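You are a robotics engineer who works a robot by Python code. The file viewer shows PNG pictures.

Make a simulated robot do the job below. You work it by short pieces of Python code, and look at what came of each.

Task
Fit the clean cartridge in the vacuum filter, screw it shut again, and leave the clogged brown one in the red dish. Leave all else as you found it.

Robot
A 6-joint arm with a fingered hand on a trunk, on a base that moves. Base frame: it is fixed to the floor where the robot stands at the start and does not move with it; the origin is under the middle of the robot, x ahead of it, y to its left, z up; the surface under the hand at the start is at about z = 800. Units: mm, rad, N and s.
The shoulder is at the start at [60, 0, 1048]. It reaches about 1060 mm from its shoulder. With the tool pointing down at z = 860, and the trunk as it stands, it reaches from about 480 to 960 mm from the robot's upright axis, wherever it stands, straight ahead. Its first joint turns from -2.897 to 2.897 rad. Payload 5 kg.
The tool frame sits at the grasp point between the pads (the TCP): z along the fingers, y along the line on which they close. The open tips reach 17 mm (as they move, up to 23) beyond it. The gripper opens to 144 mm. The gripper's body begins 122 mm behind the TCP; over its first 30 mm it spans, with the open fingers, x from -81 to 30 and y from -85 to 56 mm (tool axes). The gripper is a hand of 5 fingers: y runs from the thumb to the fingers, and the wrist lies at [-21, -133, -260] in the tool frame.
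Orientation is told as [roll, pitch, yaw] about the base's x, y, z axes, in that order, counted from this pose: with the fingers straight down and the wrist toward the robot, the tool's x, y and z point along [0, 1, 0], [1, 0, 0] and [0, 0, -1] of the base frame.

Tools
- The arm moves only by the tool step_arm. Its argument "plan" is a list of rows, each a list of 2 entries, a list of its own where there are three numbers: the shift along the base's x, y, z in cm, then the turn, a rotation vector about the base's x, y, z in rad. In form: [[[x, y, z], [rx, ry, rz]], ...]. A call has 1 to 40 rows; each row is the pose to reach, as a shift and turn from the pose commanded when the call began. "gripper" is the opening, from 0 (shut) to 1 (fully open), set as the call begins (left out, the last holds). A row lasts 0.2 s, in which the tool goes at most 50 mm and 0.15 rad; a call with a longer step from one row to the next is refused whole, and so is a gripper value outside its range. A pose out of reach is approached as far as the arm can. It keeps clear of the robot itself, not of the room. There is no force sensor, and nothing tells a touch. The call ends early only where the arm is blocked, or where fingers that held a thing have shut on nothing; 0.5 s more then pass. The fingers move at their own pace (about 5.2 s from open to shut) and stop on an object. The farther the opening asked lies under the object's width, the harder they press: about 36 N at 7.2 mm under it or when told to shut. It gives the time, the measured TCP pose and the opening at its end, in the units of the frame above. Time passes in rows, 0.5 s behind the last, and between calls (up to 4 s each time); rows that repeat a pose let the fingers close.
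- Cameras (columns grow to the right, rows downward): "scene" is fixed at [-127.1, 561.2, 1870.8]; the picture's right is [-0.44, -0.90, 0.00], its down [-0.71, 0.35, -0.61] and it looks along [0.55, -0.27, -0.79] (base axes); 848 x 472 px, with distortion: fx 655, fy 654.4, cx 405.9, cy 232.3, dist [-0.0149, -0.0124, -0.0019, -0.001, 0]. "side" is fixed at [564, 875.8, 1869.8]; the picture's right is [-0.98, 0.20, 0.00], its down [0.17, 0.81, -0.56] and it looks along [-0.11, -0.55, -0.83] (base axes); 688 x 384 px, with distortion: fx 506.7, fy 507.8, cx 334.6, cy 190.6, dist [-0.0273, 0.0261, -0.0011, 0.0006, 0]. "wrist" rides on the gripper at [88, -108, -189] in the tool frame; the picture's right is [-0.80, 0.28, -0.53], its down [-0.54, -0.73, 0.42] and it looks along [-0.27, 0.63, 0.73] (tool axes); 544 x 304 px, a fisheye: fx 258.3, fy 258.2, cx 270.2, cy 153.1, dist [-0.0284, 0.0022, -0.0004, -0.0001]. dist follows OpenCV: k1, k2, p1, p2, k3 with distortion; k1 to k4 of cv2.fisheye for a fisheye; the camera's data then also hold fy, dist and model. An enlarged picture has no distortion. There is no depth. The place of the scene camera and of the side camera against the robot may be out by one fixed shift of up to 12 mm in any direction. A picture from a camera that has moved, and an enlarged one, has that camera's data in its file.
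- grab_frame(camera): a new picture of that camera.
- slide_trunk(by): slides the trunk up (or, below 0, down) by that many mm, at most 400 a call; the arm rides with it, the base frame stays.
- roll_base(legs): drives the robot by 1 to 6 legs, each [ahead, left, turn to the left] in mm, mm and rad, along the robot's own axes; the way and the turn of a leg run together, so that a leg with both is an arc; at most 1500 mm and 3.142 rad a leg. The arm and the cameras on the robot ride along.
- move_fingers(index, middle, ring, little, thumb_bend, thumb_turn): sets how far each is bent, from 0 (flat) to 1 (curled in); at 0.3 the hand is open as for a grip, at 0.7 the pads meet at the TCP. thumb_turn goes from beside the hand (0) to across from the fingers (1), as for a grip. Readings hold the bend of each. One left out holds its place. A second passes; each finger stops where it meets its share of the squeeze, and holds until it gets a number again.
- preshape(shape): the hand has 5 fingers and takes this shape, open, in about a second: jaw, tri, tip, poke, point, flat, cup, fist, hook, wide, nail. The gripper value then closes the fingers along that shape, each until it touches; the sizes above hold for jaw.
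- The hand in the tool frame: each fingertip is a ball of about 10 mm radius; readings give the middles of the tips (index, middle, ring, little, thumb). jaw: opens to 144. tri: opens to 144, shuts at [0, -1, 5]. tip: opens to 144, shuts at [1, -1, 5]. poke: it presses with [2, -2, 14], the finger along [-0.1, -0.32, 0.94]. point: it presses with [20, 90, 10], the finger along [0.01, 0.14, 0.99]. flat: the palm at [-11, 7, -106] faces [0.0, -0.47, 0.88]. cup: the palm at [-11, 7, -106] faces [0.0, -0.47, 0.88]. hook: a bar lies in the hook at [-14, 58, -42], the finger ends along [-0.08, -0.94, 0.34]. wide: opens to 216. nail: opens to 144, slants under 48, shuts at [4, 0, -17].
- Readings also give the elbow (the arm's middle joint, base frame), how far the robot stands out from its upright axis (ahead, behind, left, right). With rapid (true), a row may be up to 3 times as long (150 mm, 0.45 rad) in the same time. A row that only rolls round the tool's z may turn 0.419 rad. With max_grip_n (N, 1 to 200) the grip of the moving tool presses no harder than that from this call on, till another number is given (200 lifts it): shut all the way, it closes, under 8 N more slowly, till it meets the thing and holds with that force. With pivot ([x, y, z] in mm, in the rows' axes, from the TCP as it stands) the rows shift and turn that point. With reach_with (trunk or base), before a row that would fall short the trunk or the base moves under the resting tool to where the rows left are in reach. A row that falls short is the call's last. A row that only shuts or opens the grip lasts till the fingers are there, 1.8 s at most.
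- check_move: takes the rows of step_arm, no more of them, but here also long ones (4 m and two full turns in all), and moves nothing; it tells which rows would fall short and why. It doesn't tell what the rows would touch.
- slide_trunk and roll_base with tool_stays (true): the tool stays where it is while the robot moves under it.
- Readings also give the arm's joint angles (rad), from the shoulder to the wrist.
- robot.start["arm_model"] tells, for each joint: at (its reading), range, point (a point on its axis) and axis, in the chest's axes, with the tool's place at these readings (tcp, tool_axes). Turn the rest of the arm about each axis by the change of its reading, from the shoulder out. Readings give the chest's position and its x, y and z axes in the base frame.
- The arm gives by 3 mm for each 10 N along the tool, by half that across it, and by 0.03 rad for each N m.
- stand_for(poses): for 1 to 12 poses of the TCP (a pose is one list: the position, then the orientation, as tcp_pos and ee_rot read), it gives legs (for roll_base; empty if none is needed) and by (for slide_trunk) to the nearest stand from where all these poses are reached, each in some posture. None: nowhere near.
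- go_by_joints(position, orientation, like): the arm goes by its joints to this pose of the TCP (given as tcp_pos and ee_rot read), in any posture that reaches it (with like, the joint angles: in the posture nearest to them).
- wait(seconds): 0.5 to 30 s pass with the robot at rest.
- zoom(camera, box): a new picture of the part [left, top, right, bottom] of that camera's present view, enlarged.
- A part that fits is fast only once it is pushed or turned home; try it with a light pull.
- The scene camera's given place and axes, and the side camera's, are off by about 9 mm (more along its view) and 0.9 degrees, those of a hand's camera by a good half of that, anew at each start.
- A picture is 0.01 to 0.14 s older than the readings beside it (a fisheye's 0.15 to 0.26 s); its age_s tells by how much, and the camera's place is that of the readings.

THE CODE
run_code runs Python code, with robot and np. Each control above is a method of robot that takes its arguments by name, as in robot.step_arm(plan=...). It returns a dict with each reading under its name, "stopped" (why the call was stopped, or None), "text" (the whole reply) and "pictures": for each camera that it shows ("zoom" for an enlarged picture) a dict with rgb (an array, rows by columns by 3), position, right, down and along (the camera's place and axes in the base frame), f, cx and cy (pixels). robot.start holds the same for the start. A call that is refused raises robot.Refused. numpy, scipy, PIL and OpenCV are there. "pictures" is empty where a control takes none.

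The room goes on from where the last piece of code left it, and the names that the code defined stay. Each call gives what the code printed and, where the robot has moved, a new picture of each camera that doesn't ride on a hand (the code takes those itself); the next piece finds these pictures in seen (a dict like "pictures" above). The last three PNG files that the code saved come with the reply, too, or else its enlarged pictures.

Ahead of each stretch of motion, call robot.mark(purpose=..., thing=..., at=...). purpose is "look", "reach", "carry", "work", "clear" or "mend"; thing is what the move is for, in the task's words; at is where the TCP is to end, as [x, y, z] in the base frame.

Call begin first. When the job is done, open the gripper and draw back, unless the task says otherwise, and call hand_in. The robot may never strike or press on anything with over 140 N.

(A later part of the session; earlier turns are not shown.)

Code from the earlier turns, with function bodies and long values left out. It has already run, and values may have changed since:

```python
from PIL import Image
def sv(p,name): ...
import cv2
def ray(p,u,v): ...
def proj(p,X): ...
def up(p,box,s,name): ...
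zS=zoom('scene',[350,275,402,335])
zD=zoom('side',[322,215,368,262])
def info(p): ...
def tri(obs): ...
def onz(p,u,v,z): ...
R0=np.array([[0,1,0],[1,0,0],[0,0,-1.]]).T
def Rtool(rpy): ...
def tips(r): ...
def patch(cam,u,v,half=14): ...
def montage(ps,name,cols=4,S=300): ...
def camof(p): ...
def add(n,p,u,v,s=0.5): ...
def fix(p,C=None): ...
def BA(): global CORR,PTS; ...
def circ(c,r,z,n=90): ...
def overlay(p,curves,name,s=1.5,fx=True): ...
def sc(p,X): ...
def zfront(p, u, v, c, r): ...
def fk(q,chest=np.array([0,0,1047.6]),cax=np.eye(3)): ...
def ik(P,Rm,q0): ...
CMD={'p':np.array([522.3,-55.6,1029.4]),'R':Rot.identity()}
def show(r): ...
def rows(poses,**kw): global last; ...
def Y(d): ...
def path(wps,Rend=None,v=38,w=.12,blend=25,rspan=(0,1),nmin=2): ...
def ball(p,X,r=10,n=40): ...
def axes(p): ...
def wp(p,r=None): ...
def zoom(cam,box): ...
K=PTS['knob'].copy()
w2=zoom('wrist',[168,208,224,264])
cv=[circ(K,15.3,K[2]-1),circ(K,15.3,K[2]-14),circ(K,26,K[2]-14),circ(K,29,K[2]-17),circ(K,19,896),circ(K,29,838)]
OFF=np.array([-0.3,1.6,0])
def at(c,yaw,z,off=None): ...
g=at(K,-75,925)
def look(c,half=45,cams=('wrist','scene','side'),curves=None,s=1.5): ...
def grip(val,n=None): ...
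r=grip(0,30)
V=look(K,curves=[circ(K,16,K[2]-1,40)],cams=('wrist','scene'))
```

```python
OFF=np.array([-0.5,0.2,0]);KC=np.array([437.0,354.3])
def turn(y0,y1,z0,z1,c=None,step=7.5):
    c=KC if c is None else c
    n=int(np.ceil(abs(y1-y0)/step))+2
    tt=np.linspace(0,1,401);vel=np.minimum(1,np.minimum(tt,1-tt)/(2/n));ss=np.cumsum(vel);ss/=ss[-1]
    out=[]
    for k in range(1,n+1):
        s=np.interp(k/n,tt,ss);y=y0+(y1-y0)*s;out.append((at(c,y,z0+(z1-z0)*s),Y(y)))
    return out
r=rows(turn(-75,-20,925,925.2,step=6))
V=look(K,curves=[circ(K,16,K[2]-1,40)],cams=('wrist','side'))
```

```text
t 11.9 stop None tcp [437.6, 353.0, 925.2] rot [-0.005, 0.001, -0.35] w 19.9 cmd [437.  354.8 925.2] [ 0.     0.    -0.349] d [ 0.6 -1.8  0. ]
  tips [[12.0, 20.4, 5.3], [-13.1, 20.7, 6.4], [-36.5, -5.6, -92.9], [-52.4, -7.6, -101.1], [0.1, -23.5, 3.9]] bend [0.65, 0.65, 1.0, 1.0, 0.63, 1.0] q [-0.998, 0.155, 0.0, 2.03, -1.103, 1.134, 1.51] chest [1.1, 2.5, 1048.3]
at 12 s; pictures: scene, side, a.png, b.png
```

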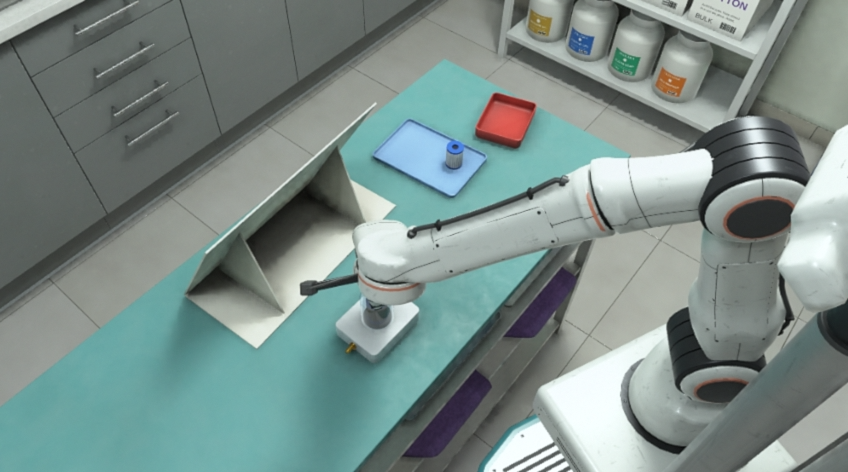

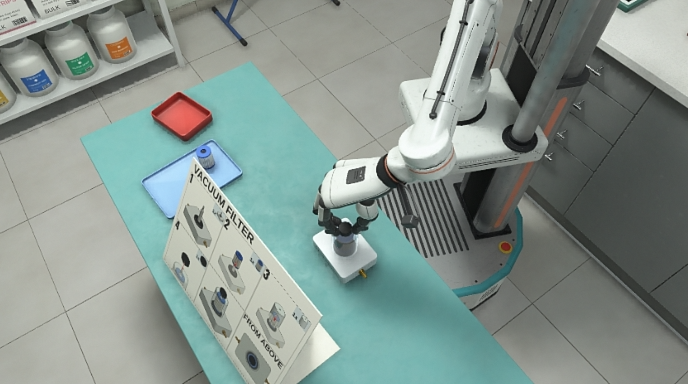

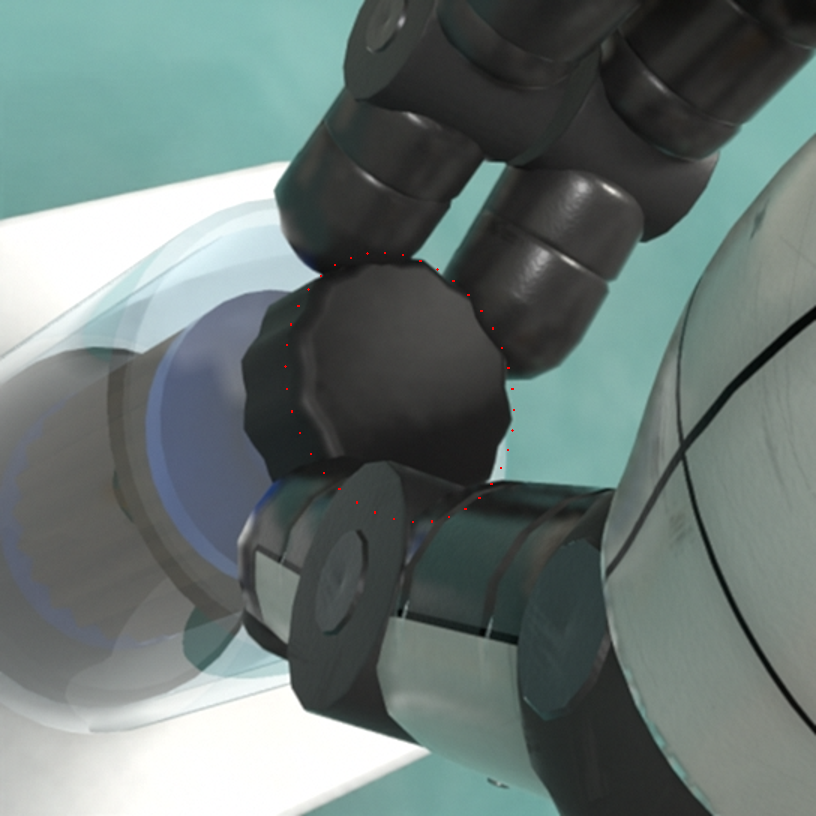

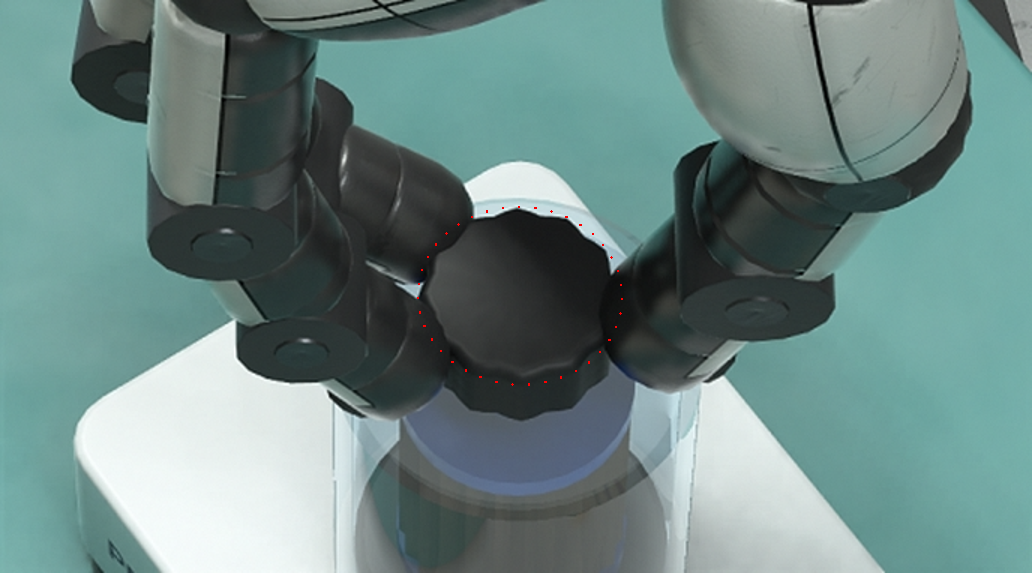

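```python
zD2=zoom('side',[322,215,368,262]);zS2=zoom('scene',[350,275,402,335])
def cmp(p,q,name,s=2):
    a=cv2.cvtColor(p['rgb'],cv2.COLOR_RGB2GRAY);b=cv2.cvtColor(q['rgb'],cv2.COLOR_RGB2GRAY)
    Image.fromarray(cv2.resize(np.dstack([a,b,b]),None,fx=s,fy=s,interpolation=cv2.INTER_CUBIC)).save(name)
cmp(zD,zD2,'a.png');cmp(zS,zS2,'b.png',1.5)
```

```text
at 12 s; pictures: a.png, b.png
```

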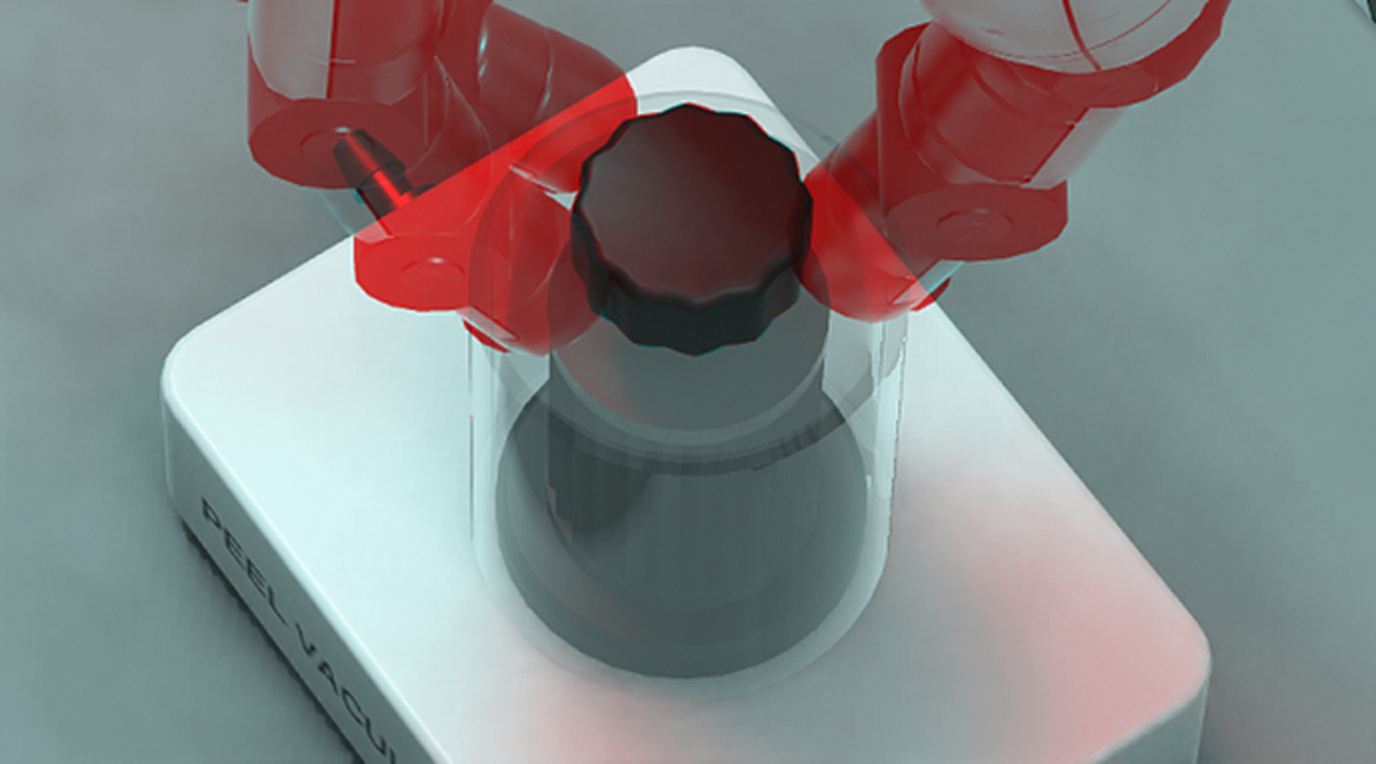

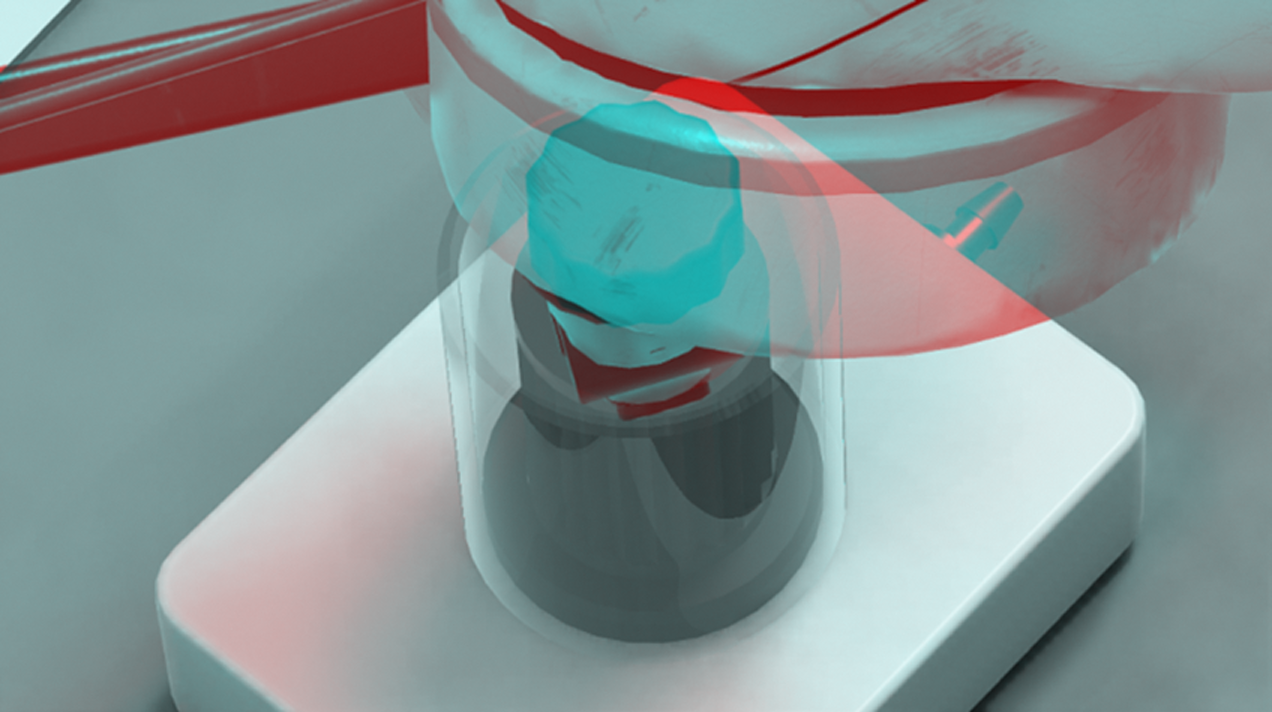

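```python
r=rows(turn(-20,120,925.2,925.9,step=6))
zS2=zoom('scene',[350,275,402,335]);zD2=zoom('side',[322,215,368,262])
V=look(K,curves=[circ(K,16,K[2]-1,40)],cams=('wrist',))
cmp(zS,zS2,'b.png',1.5);cmp(zD,zD2,'c.png');print(tips(r).round(1))
```

```text
t 17.5 stop None tcp [437.7, 354.0, 926.1] rot [-0.004, 0.0, 2.098] w 18.8 cmd [436.7 353.9 925.9] [0.    0.    2.094] d [1.  0.1 0.2]
  tips [[12.6, 19.3, 4.6], [-13.1, 18.3, 5.2], [-36.5, -5.6, -92.9], [-52.4, -7.6, -101.1], [0.1, -23.5, 3.9]] bend [0.65, 0.65, 1.0, 1.0, 0.63, 1.0] q [-0.49, 0.333, 0.0, 1.789, 0.333, 1.365, -2.342] chest [0.2, 0.1, 1047.0]
[[ 417.1  364.3  921.4]
 [ 439.8  376.4  921. ]
 [ 471.7  367.3 1019.1]
 [ 486.5  373.6 1027.4]
 [ 449.5  333.6  922.2]]
at 17 s; pictures: scene, side, a.png, b.png, c.png
```

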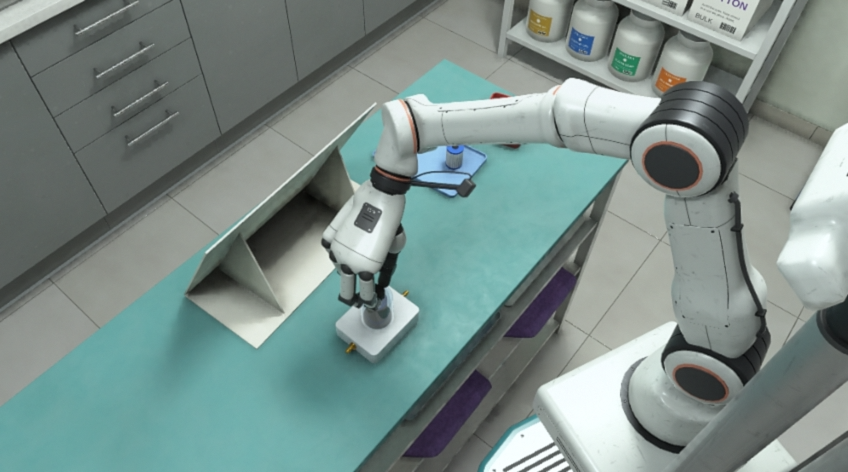

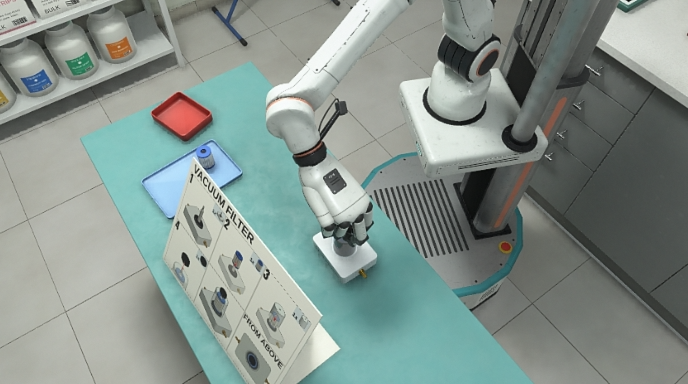

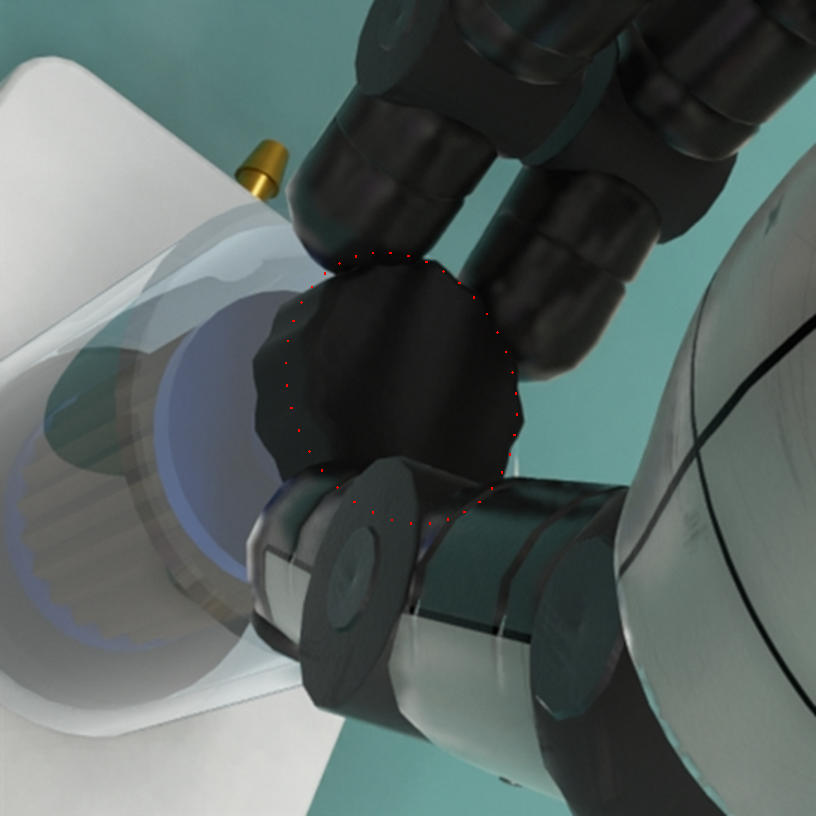

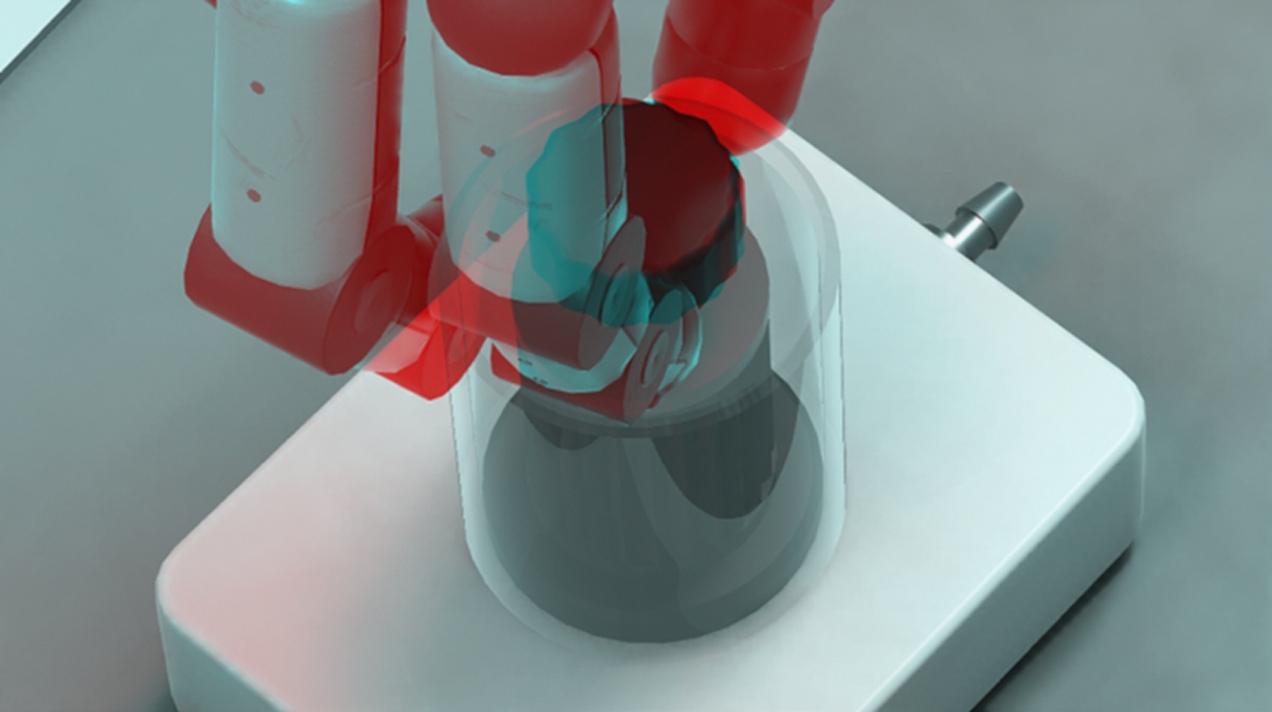

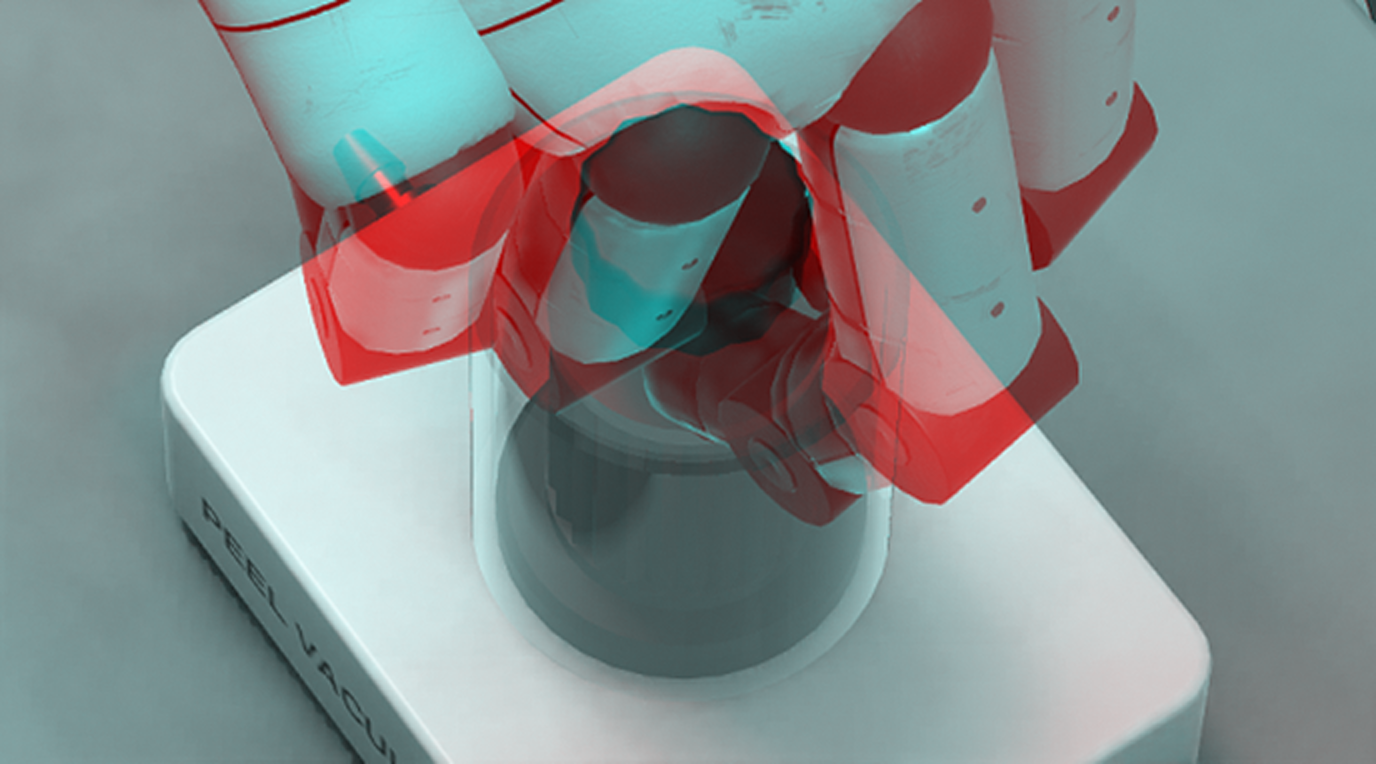

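```python
zS_b=zS2
r=rows([(CMD['p']+[0,0,1],CMD['R']),(CMD['p']+[0,0,2],CMD['R'])])
zS2=zoom('scene',[350,275,402,335]);cmp(zS_b,zS2,'b.png',1.5)
```

```text
t 17.9 stop None tcp [437.6, 353.9, 926.4] rot [-0.002, 0.0, 2.098] w 18.8 cmd [436.7 353.9 927.9] [0.    0.    2.094] d [ 0.9  0.  -1.5]
  tips [[12.6, 19.3, 4.6], [-13.1, 18.3, 5.2], [-36.5, -5.6, -92.9], [-52.4, -7.6, -101.1], [0.1, -23.5, 3.9]] bend [0.65, 0.65, 1.0, 1.0, 0.63, 1.0] q [-0.49, 0.333, 0.0, 1.789, 0.333, 1.367, -2.342] chest [0.4, 0.3, 1046.9]
at 18 s; pictures: scene, side, b.png
```

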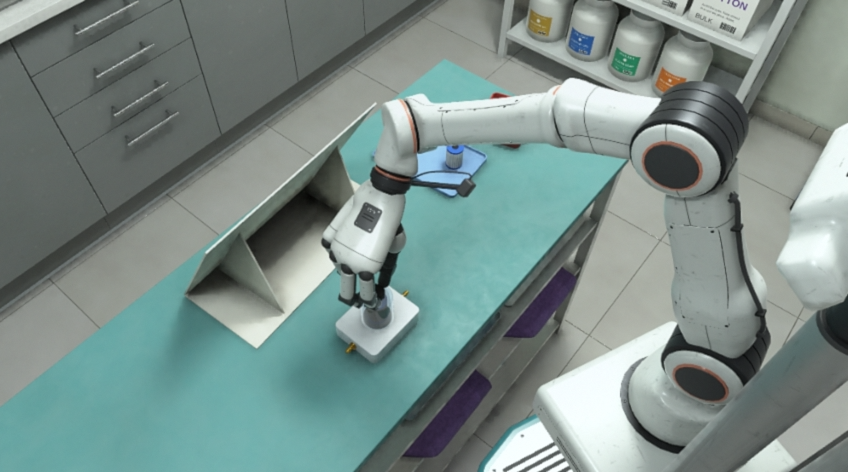

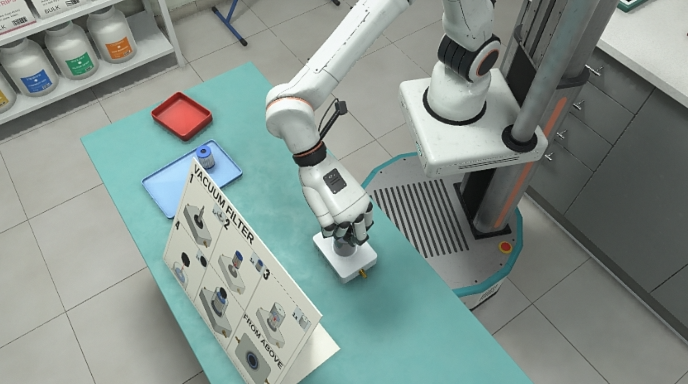

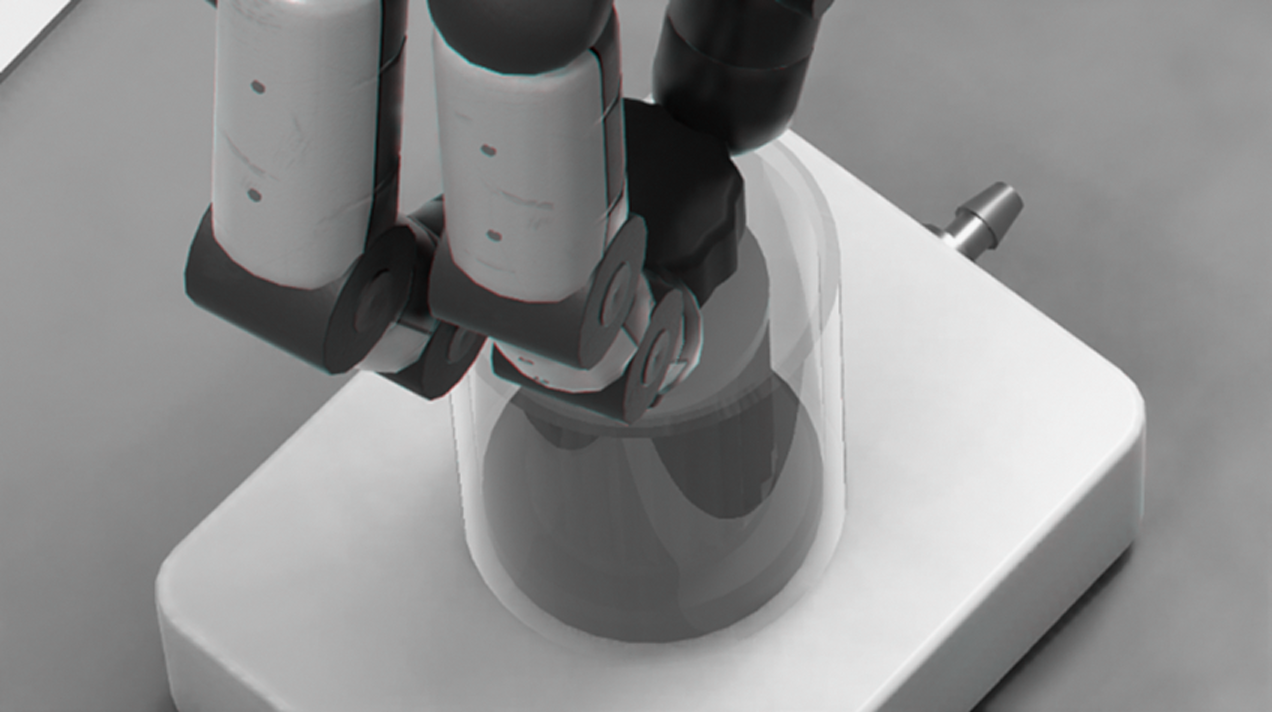

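```python
def cen(y): return np.array([np.interp(y,[-75,120],[437.0,436.6]),np.interp(y,[-20,120],[354.3,353.3])])
def turn(y0,y1,z0,z1,step=7.5,lift=0,dc=(0,0)):
    n=int(np.ceil(abs(y1-y0)/step))+2
    tt=np.linspace(0,1,401);vel=np.minimum(1,np.minimum(tt,1-tt)/(2/n));ss=np.cumsum(vel);ss/=ss[-1]
    out=[]
    for k in range(1,n+1):
        s=np.interp(k/n,tt,ss);y=y0+(y1-y0)*s;out.append((at(cen(y)+dc,y,z0+(z1-z0)*s+lift*np.clip((k-n+4)/4,0,1)),Y(y)))
    return out
robot.mark(purpose='work',thing='unscrew the black knob',at=at(K,135,928).tolist())
r=grip(0.30)
r=rows(turn(120,-105,CMD['p'][2],924.6,step=8))
V=look(K,curves=[circ(K,16,K[2]-1,40)],cams=('wrist',))
zS2=zoom('scene',[350,275,402,335]);zD2=zoom('side',[322,215,368,262]);cmp(zS,zS2,'b.png',1.5)
```

```text
t 19.4 stop None tcp [436.3, 353.0, 927.9] rot [0.0, 0.002, 2.096] w 46.0 cmd [436.7 353.9 927.9] [0.    0.    2.094] d [-0.4 -0.9  0. ]
  tips [[13.6, 31.3, 4.4], [-12.9, 32.1, 4.7], [-36.2, -9.0, -82.0], [-51.2, -10.6, -90.7], [0.7, -32.8, 4.1]] bend [0.58, 0.58, 0.97, 0.98, 0.57, 1.0] q [-0.492, 0.33, 0.0, 1.787, 0.326, 1.37, -2.335] chest [-0.1, 0.3, 1047.0]
t 26.2 stop None tcp [437.4, 353.3, 925.1] rot [0.001, -0.003, -1.835] w 46.1 cmd [437.5 354.4 924.6] [ 0.     0.    -1.833] d [-0.1 -1.1  0.5]
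  tips [[13.6, 31.3, 4.4], [-12.9, 32.1, 4.7], [-34.7, -9.9, -79.5], [-51.7, -11.8, -88.1], [0.7, -32.8, 4.1]] bend [0.58, 0.58, 0.95, 0.96, 0.57, 1.0] q [-0.894, 0.6, 0.0, 1.389, -1.014, 2.18, 1.995] chest [0.9, 1.6, 1047.6]
at 26 s; pictures: scene, side, a.png, b.png
```

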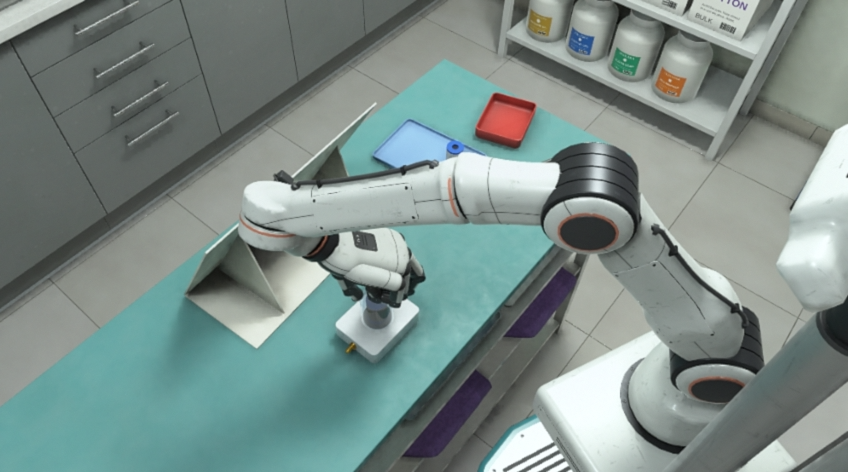

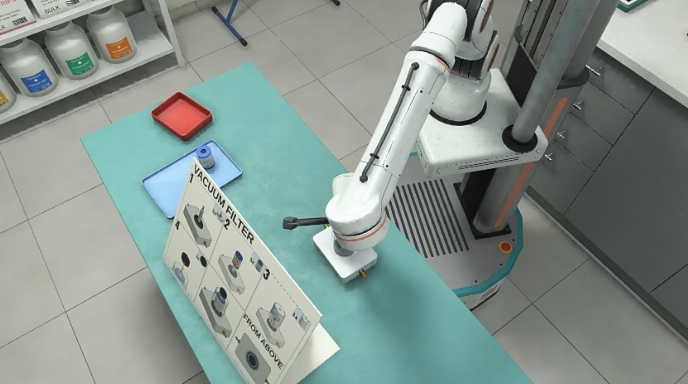

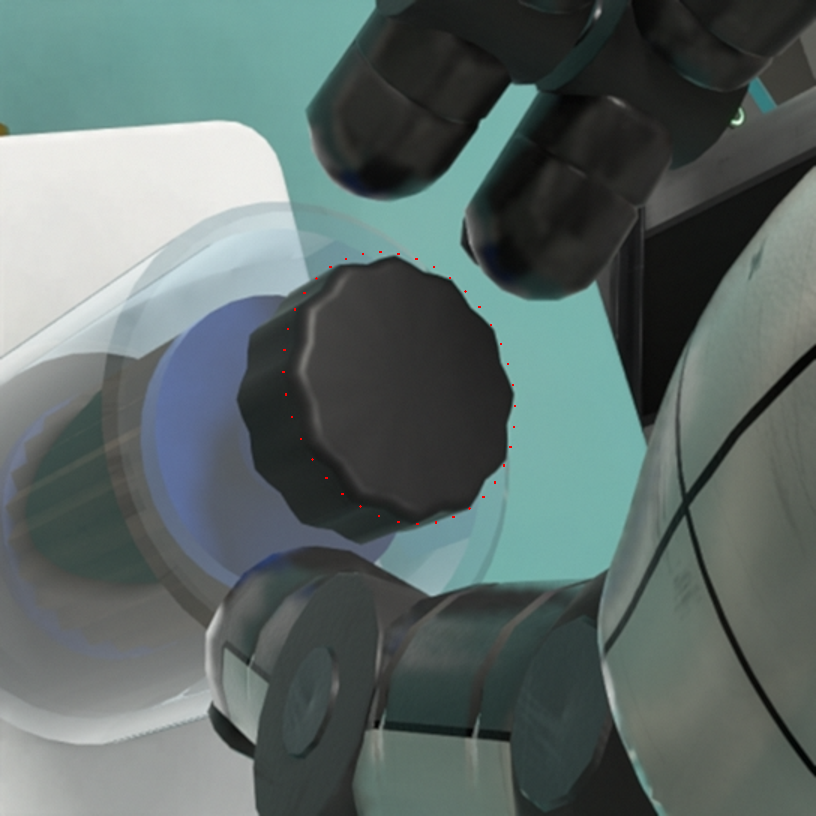

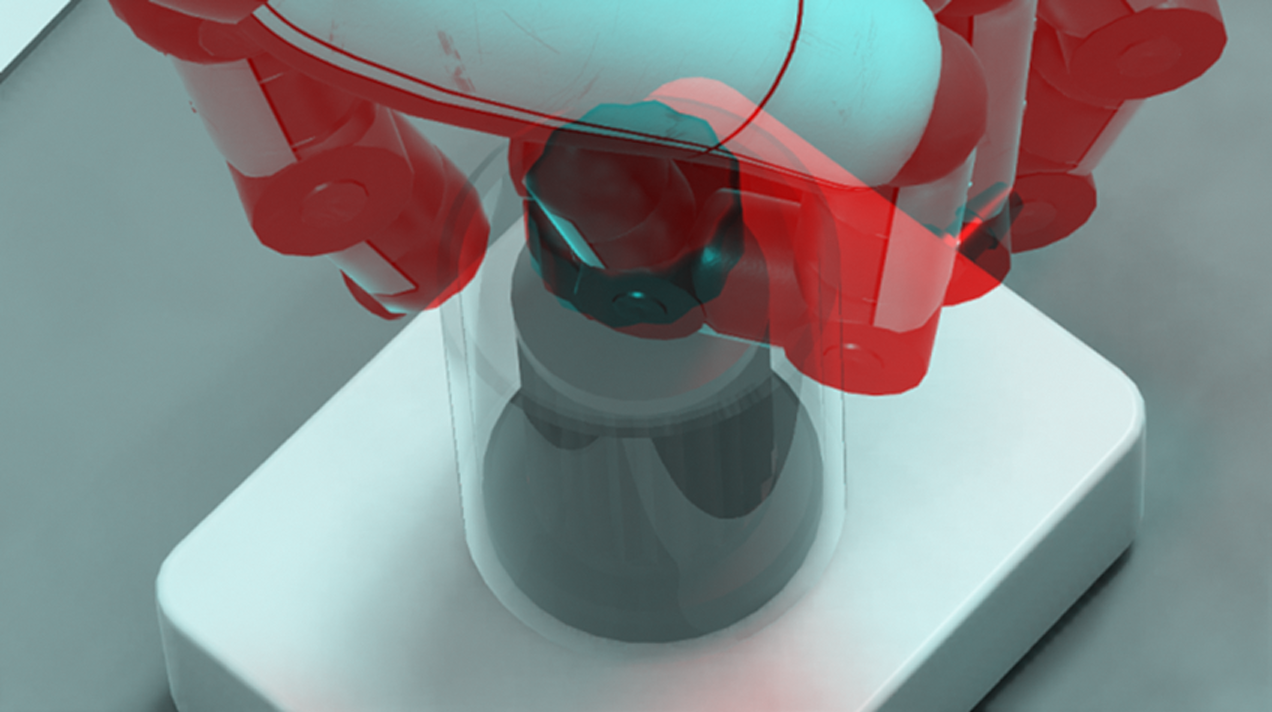

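```python
OFF=np.zeros(3)
def cen(y): return np.array([np.interp(y,[-20,120],[437.4,437.9]),354.5])
r=grip(0,25)
r=rows(turn(-105,135,924.6,925.8,step=7,lift=2))
V=look(K,curves=[circ(K,16,K[2]-1,40)],cams=('wrist',))
zS2=zoom('scene',[350,275,402,335]);zD2=zoom('side',[322,215,368,262]);cmp(zS,zS2,'b.png',1.5)
```

```text
t 28.5 stop None tcp [437.6, 353.3, 924.6] rot [0.001, -0.001, -1.832] w 26.5 cmd [437.5 354.4 924.6] [ 0.     0.    -1.833] d [ 0.1 -1.1  0. ]
  tips [[11.6, 19.0, 5.6], [-13.1, 19.5, 5.4], [-35.5, -8.0, -87.3], [-51.1, -10.4, -96.0], [1.1, -25.2, 3.0]] bend [0.66, 0.66, 0.99, 1.0, 0.61, 1.0] q [-0.894, 0.6, 0.0, 1.389, -1.012, 2.178, 1.995] chest [1.0, 1.7, 1047.6]
t 36.5 stop None tcp [439.0, 354.3, 925.7] rot [-0.006, 0.0, 2.357] w 24.8 cmd [437.9 354.5 927.8] [0.    0.    2.356] d [ 1.1 -0.2 -2.1]
  tips [[11.6, 19.0, 5.6], [-13.1, 19.5, 5.4], [-35.7, -5.4, -92.9], [-54.0, -7.2, -99.7], [-0.6, -23.5, 3.0]] bend [0.66, 0.66, 1.0, 1.0, 0.62, 1.0] q [-0.511, 0.421, 0.0, 1.663, 0.182, 1.567, -2.564] chest [1.0, 1.1, 1047.6]
at 36 s; pictures: scene, side, a.png, b.png
```

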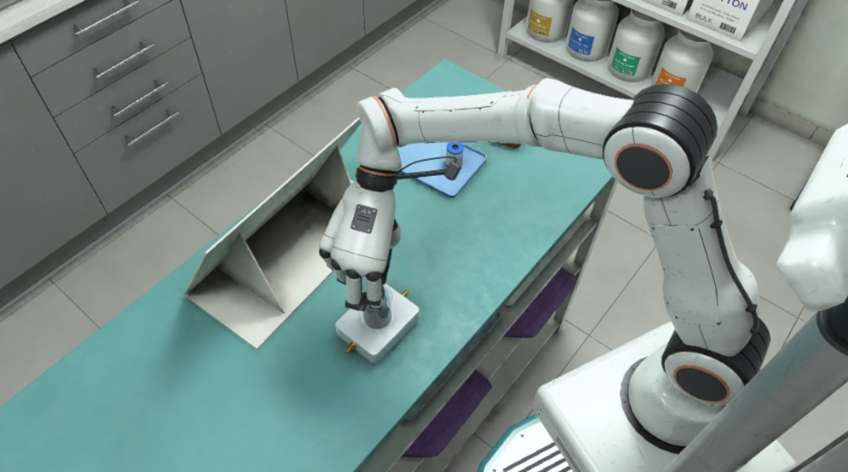

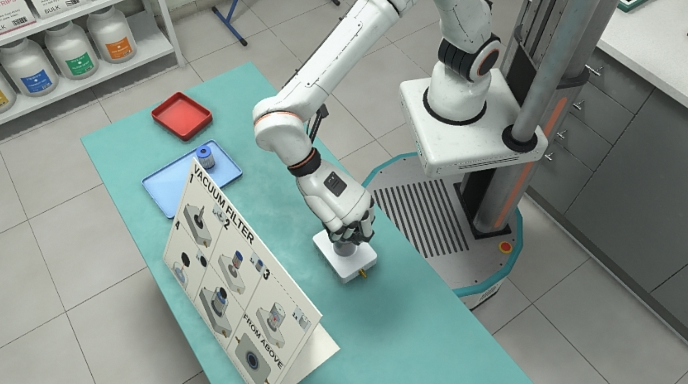

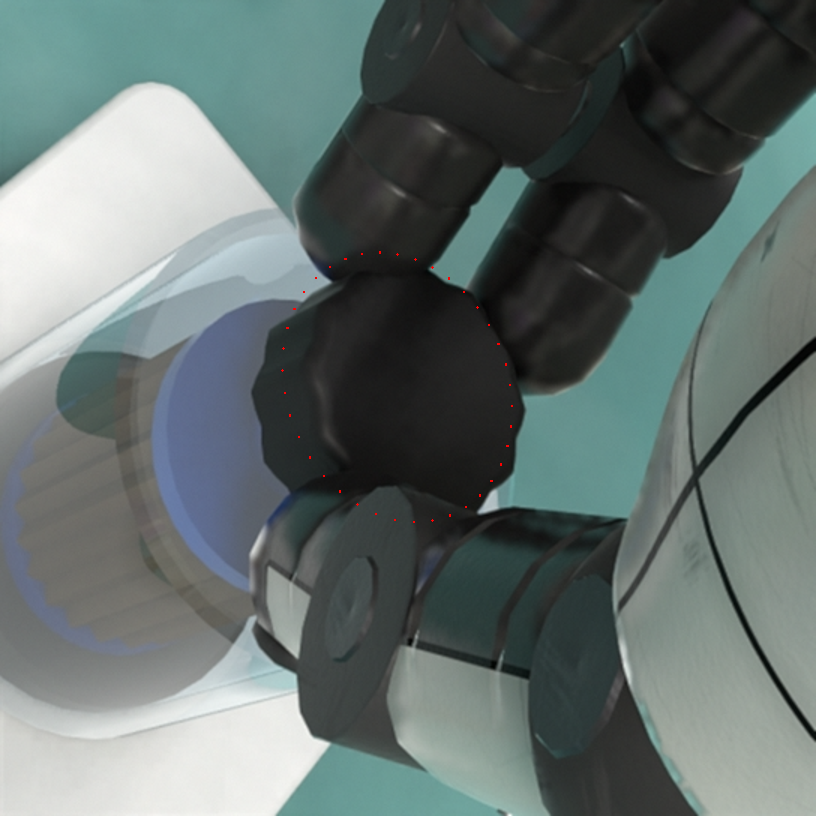

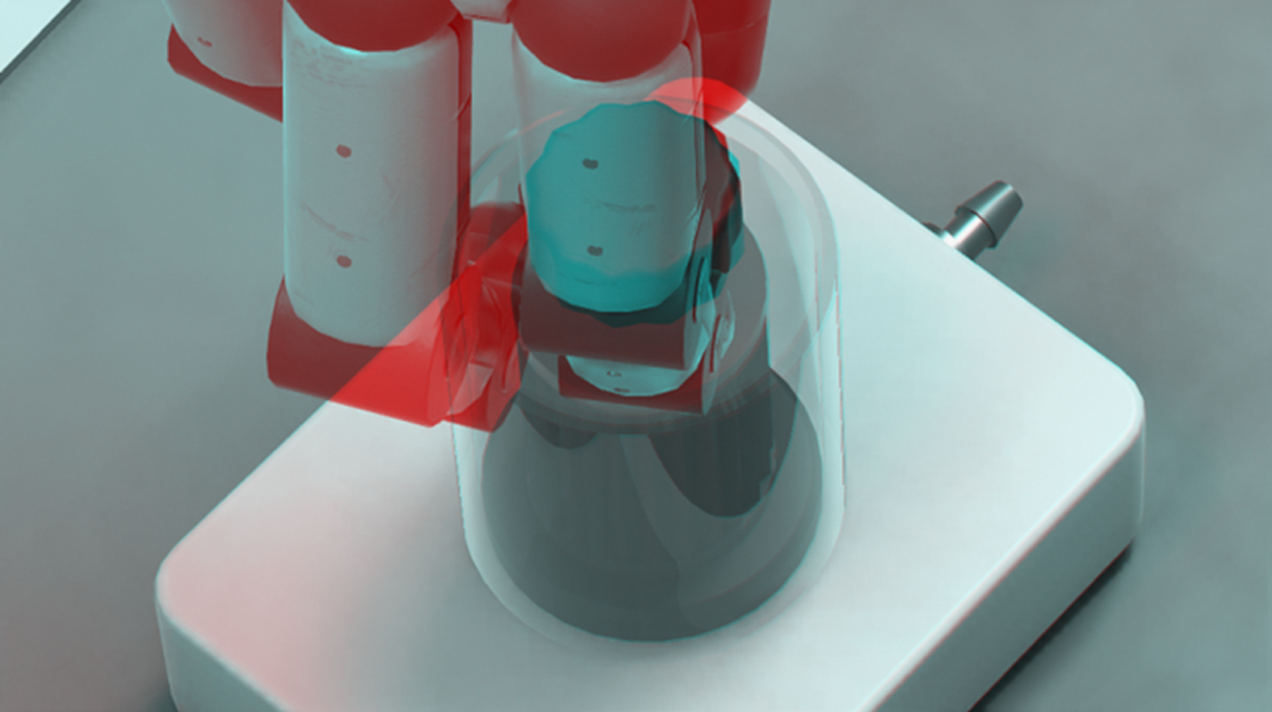

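```python
r=grip(0.30)
r=rows(turn(135,-105,CMD['p'][2],924.8,step=8))
zS2=zoom('scene',[350,275,402,335]);cmp(zS,zS2,'c.png',1.5)
OFF=np.array([0,-0.4,0])
r=grip(0,25)
r=rows(turn(-105,135,924.8,925.7,step=7,lift=1.5))
V=look(K,curves=[circ(K,16,K[2]-1,40)],cams=('wrist',))
zS2=zoom('scene',[350,275,402,335]);zD2=zoom('side',[322,215,368,262]);cmp(zS,zS2,'b.png',1.5)
```

```text
t 38.0 stop None tcp [437.6, 354.0, 927.1] rot [0.0, 0.004, 2.359] w 46.3 cmd [437.9 354.5 927.8] [0.    0.    2.356] d [-0.3 -0.5 -0.7]
  tips [[12.6, 31.8, 6.2], [-13.1, 30.4, 5.1], [-34.5, -10.0, -82.2], [-51.9, -11.2, -89.1], [-0.3, -33.0, 3.7]] bend [0.58, 0.58, 0.97, 0.97, 0.57, 1.0] q [-0.511, 0.421, 0.0, 1.656, 0.175, 1.574, -2.557] chest [1.2, 1.2, 1047.6]
t 45.1 stop None tcp [438.1, 354.5, 925.4] rot [-0.001, -0.004, -1.836] w 46.3 cmd [437.4 354.5 924.8] [ 0.     0.    -1.833] d [0.7 0.  0.6]
  tips [[12.6, 31.8, 6.2], [-13.1, 30.4, 5.1], [-35.2, -9.9, -77.9], [-50.3, -11.9, -88.5], [-0.3, -33.0, 3.7]] bend [0.58, 0.58, 0.95, 0.96, 0.57, 1.0] q [-0.894, 0.607, 0.0, 1.379, -1.018, 2.189, 1.988] chest [1.0, 1.7, 1047.6]
t 47.2 stop None tcp [437.8, 353.1, 925.6] rot [-0.001, -0.004, -1.834] w 20.8 cmd [437.4 354.5 924.8] [ 0.     0.    -1.833] d [ 0.4 -1.4  0.8]
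  tips [[13.1, 18.8, 6.0], [-13.0, 20.6, 5.0], [-34.6, -10.1, -87.1], [-52.0, -9.3, -94.0], [0.2, -24.1, 4.5]] bend [0.64, 0.65, 0.99, 1.0, 0.63, 1.0] q [-0.894, 0.606, 0.0, 1.382, -1.018, 2.187, 1.988] chest [1.1, 1.7, 1047.6]
t 55.1 stop None tcp [438.2, 354.2, 925.7] rot [-0.004, -0.004, 2.354] w 21.1 cmd [437.6 354.8 927.2] [0.    0.    2.356] d [ 0.6 -0.6 -1.5]
  tips [[13.1, 18.3, 4.4], [-12.2, 18.8, 5.2], [-35.1, -5.5, -93.6], [-53.0, -8.3, -99.8], [1.0, -24.8, 4.4]] bend [0.65, 0.66, 1.0, 1.0, 0.63, 1.0] q [-0.51, 0.422, 0.0, 1.663, 0.185, 1.567, -2.56] chest [0.4, 1.8, 1047.5]
at 55 s; pictures: scene, side, c.png, a.png, b.png
```

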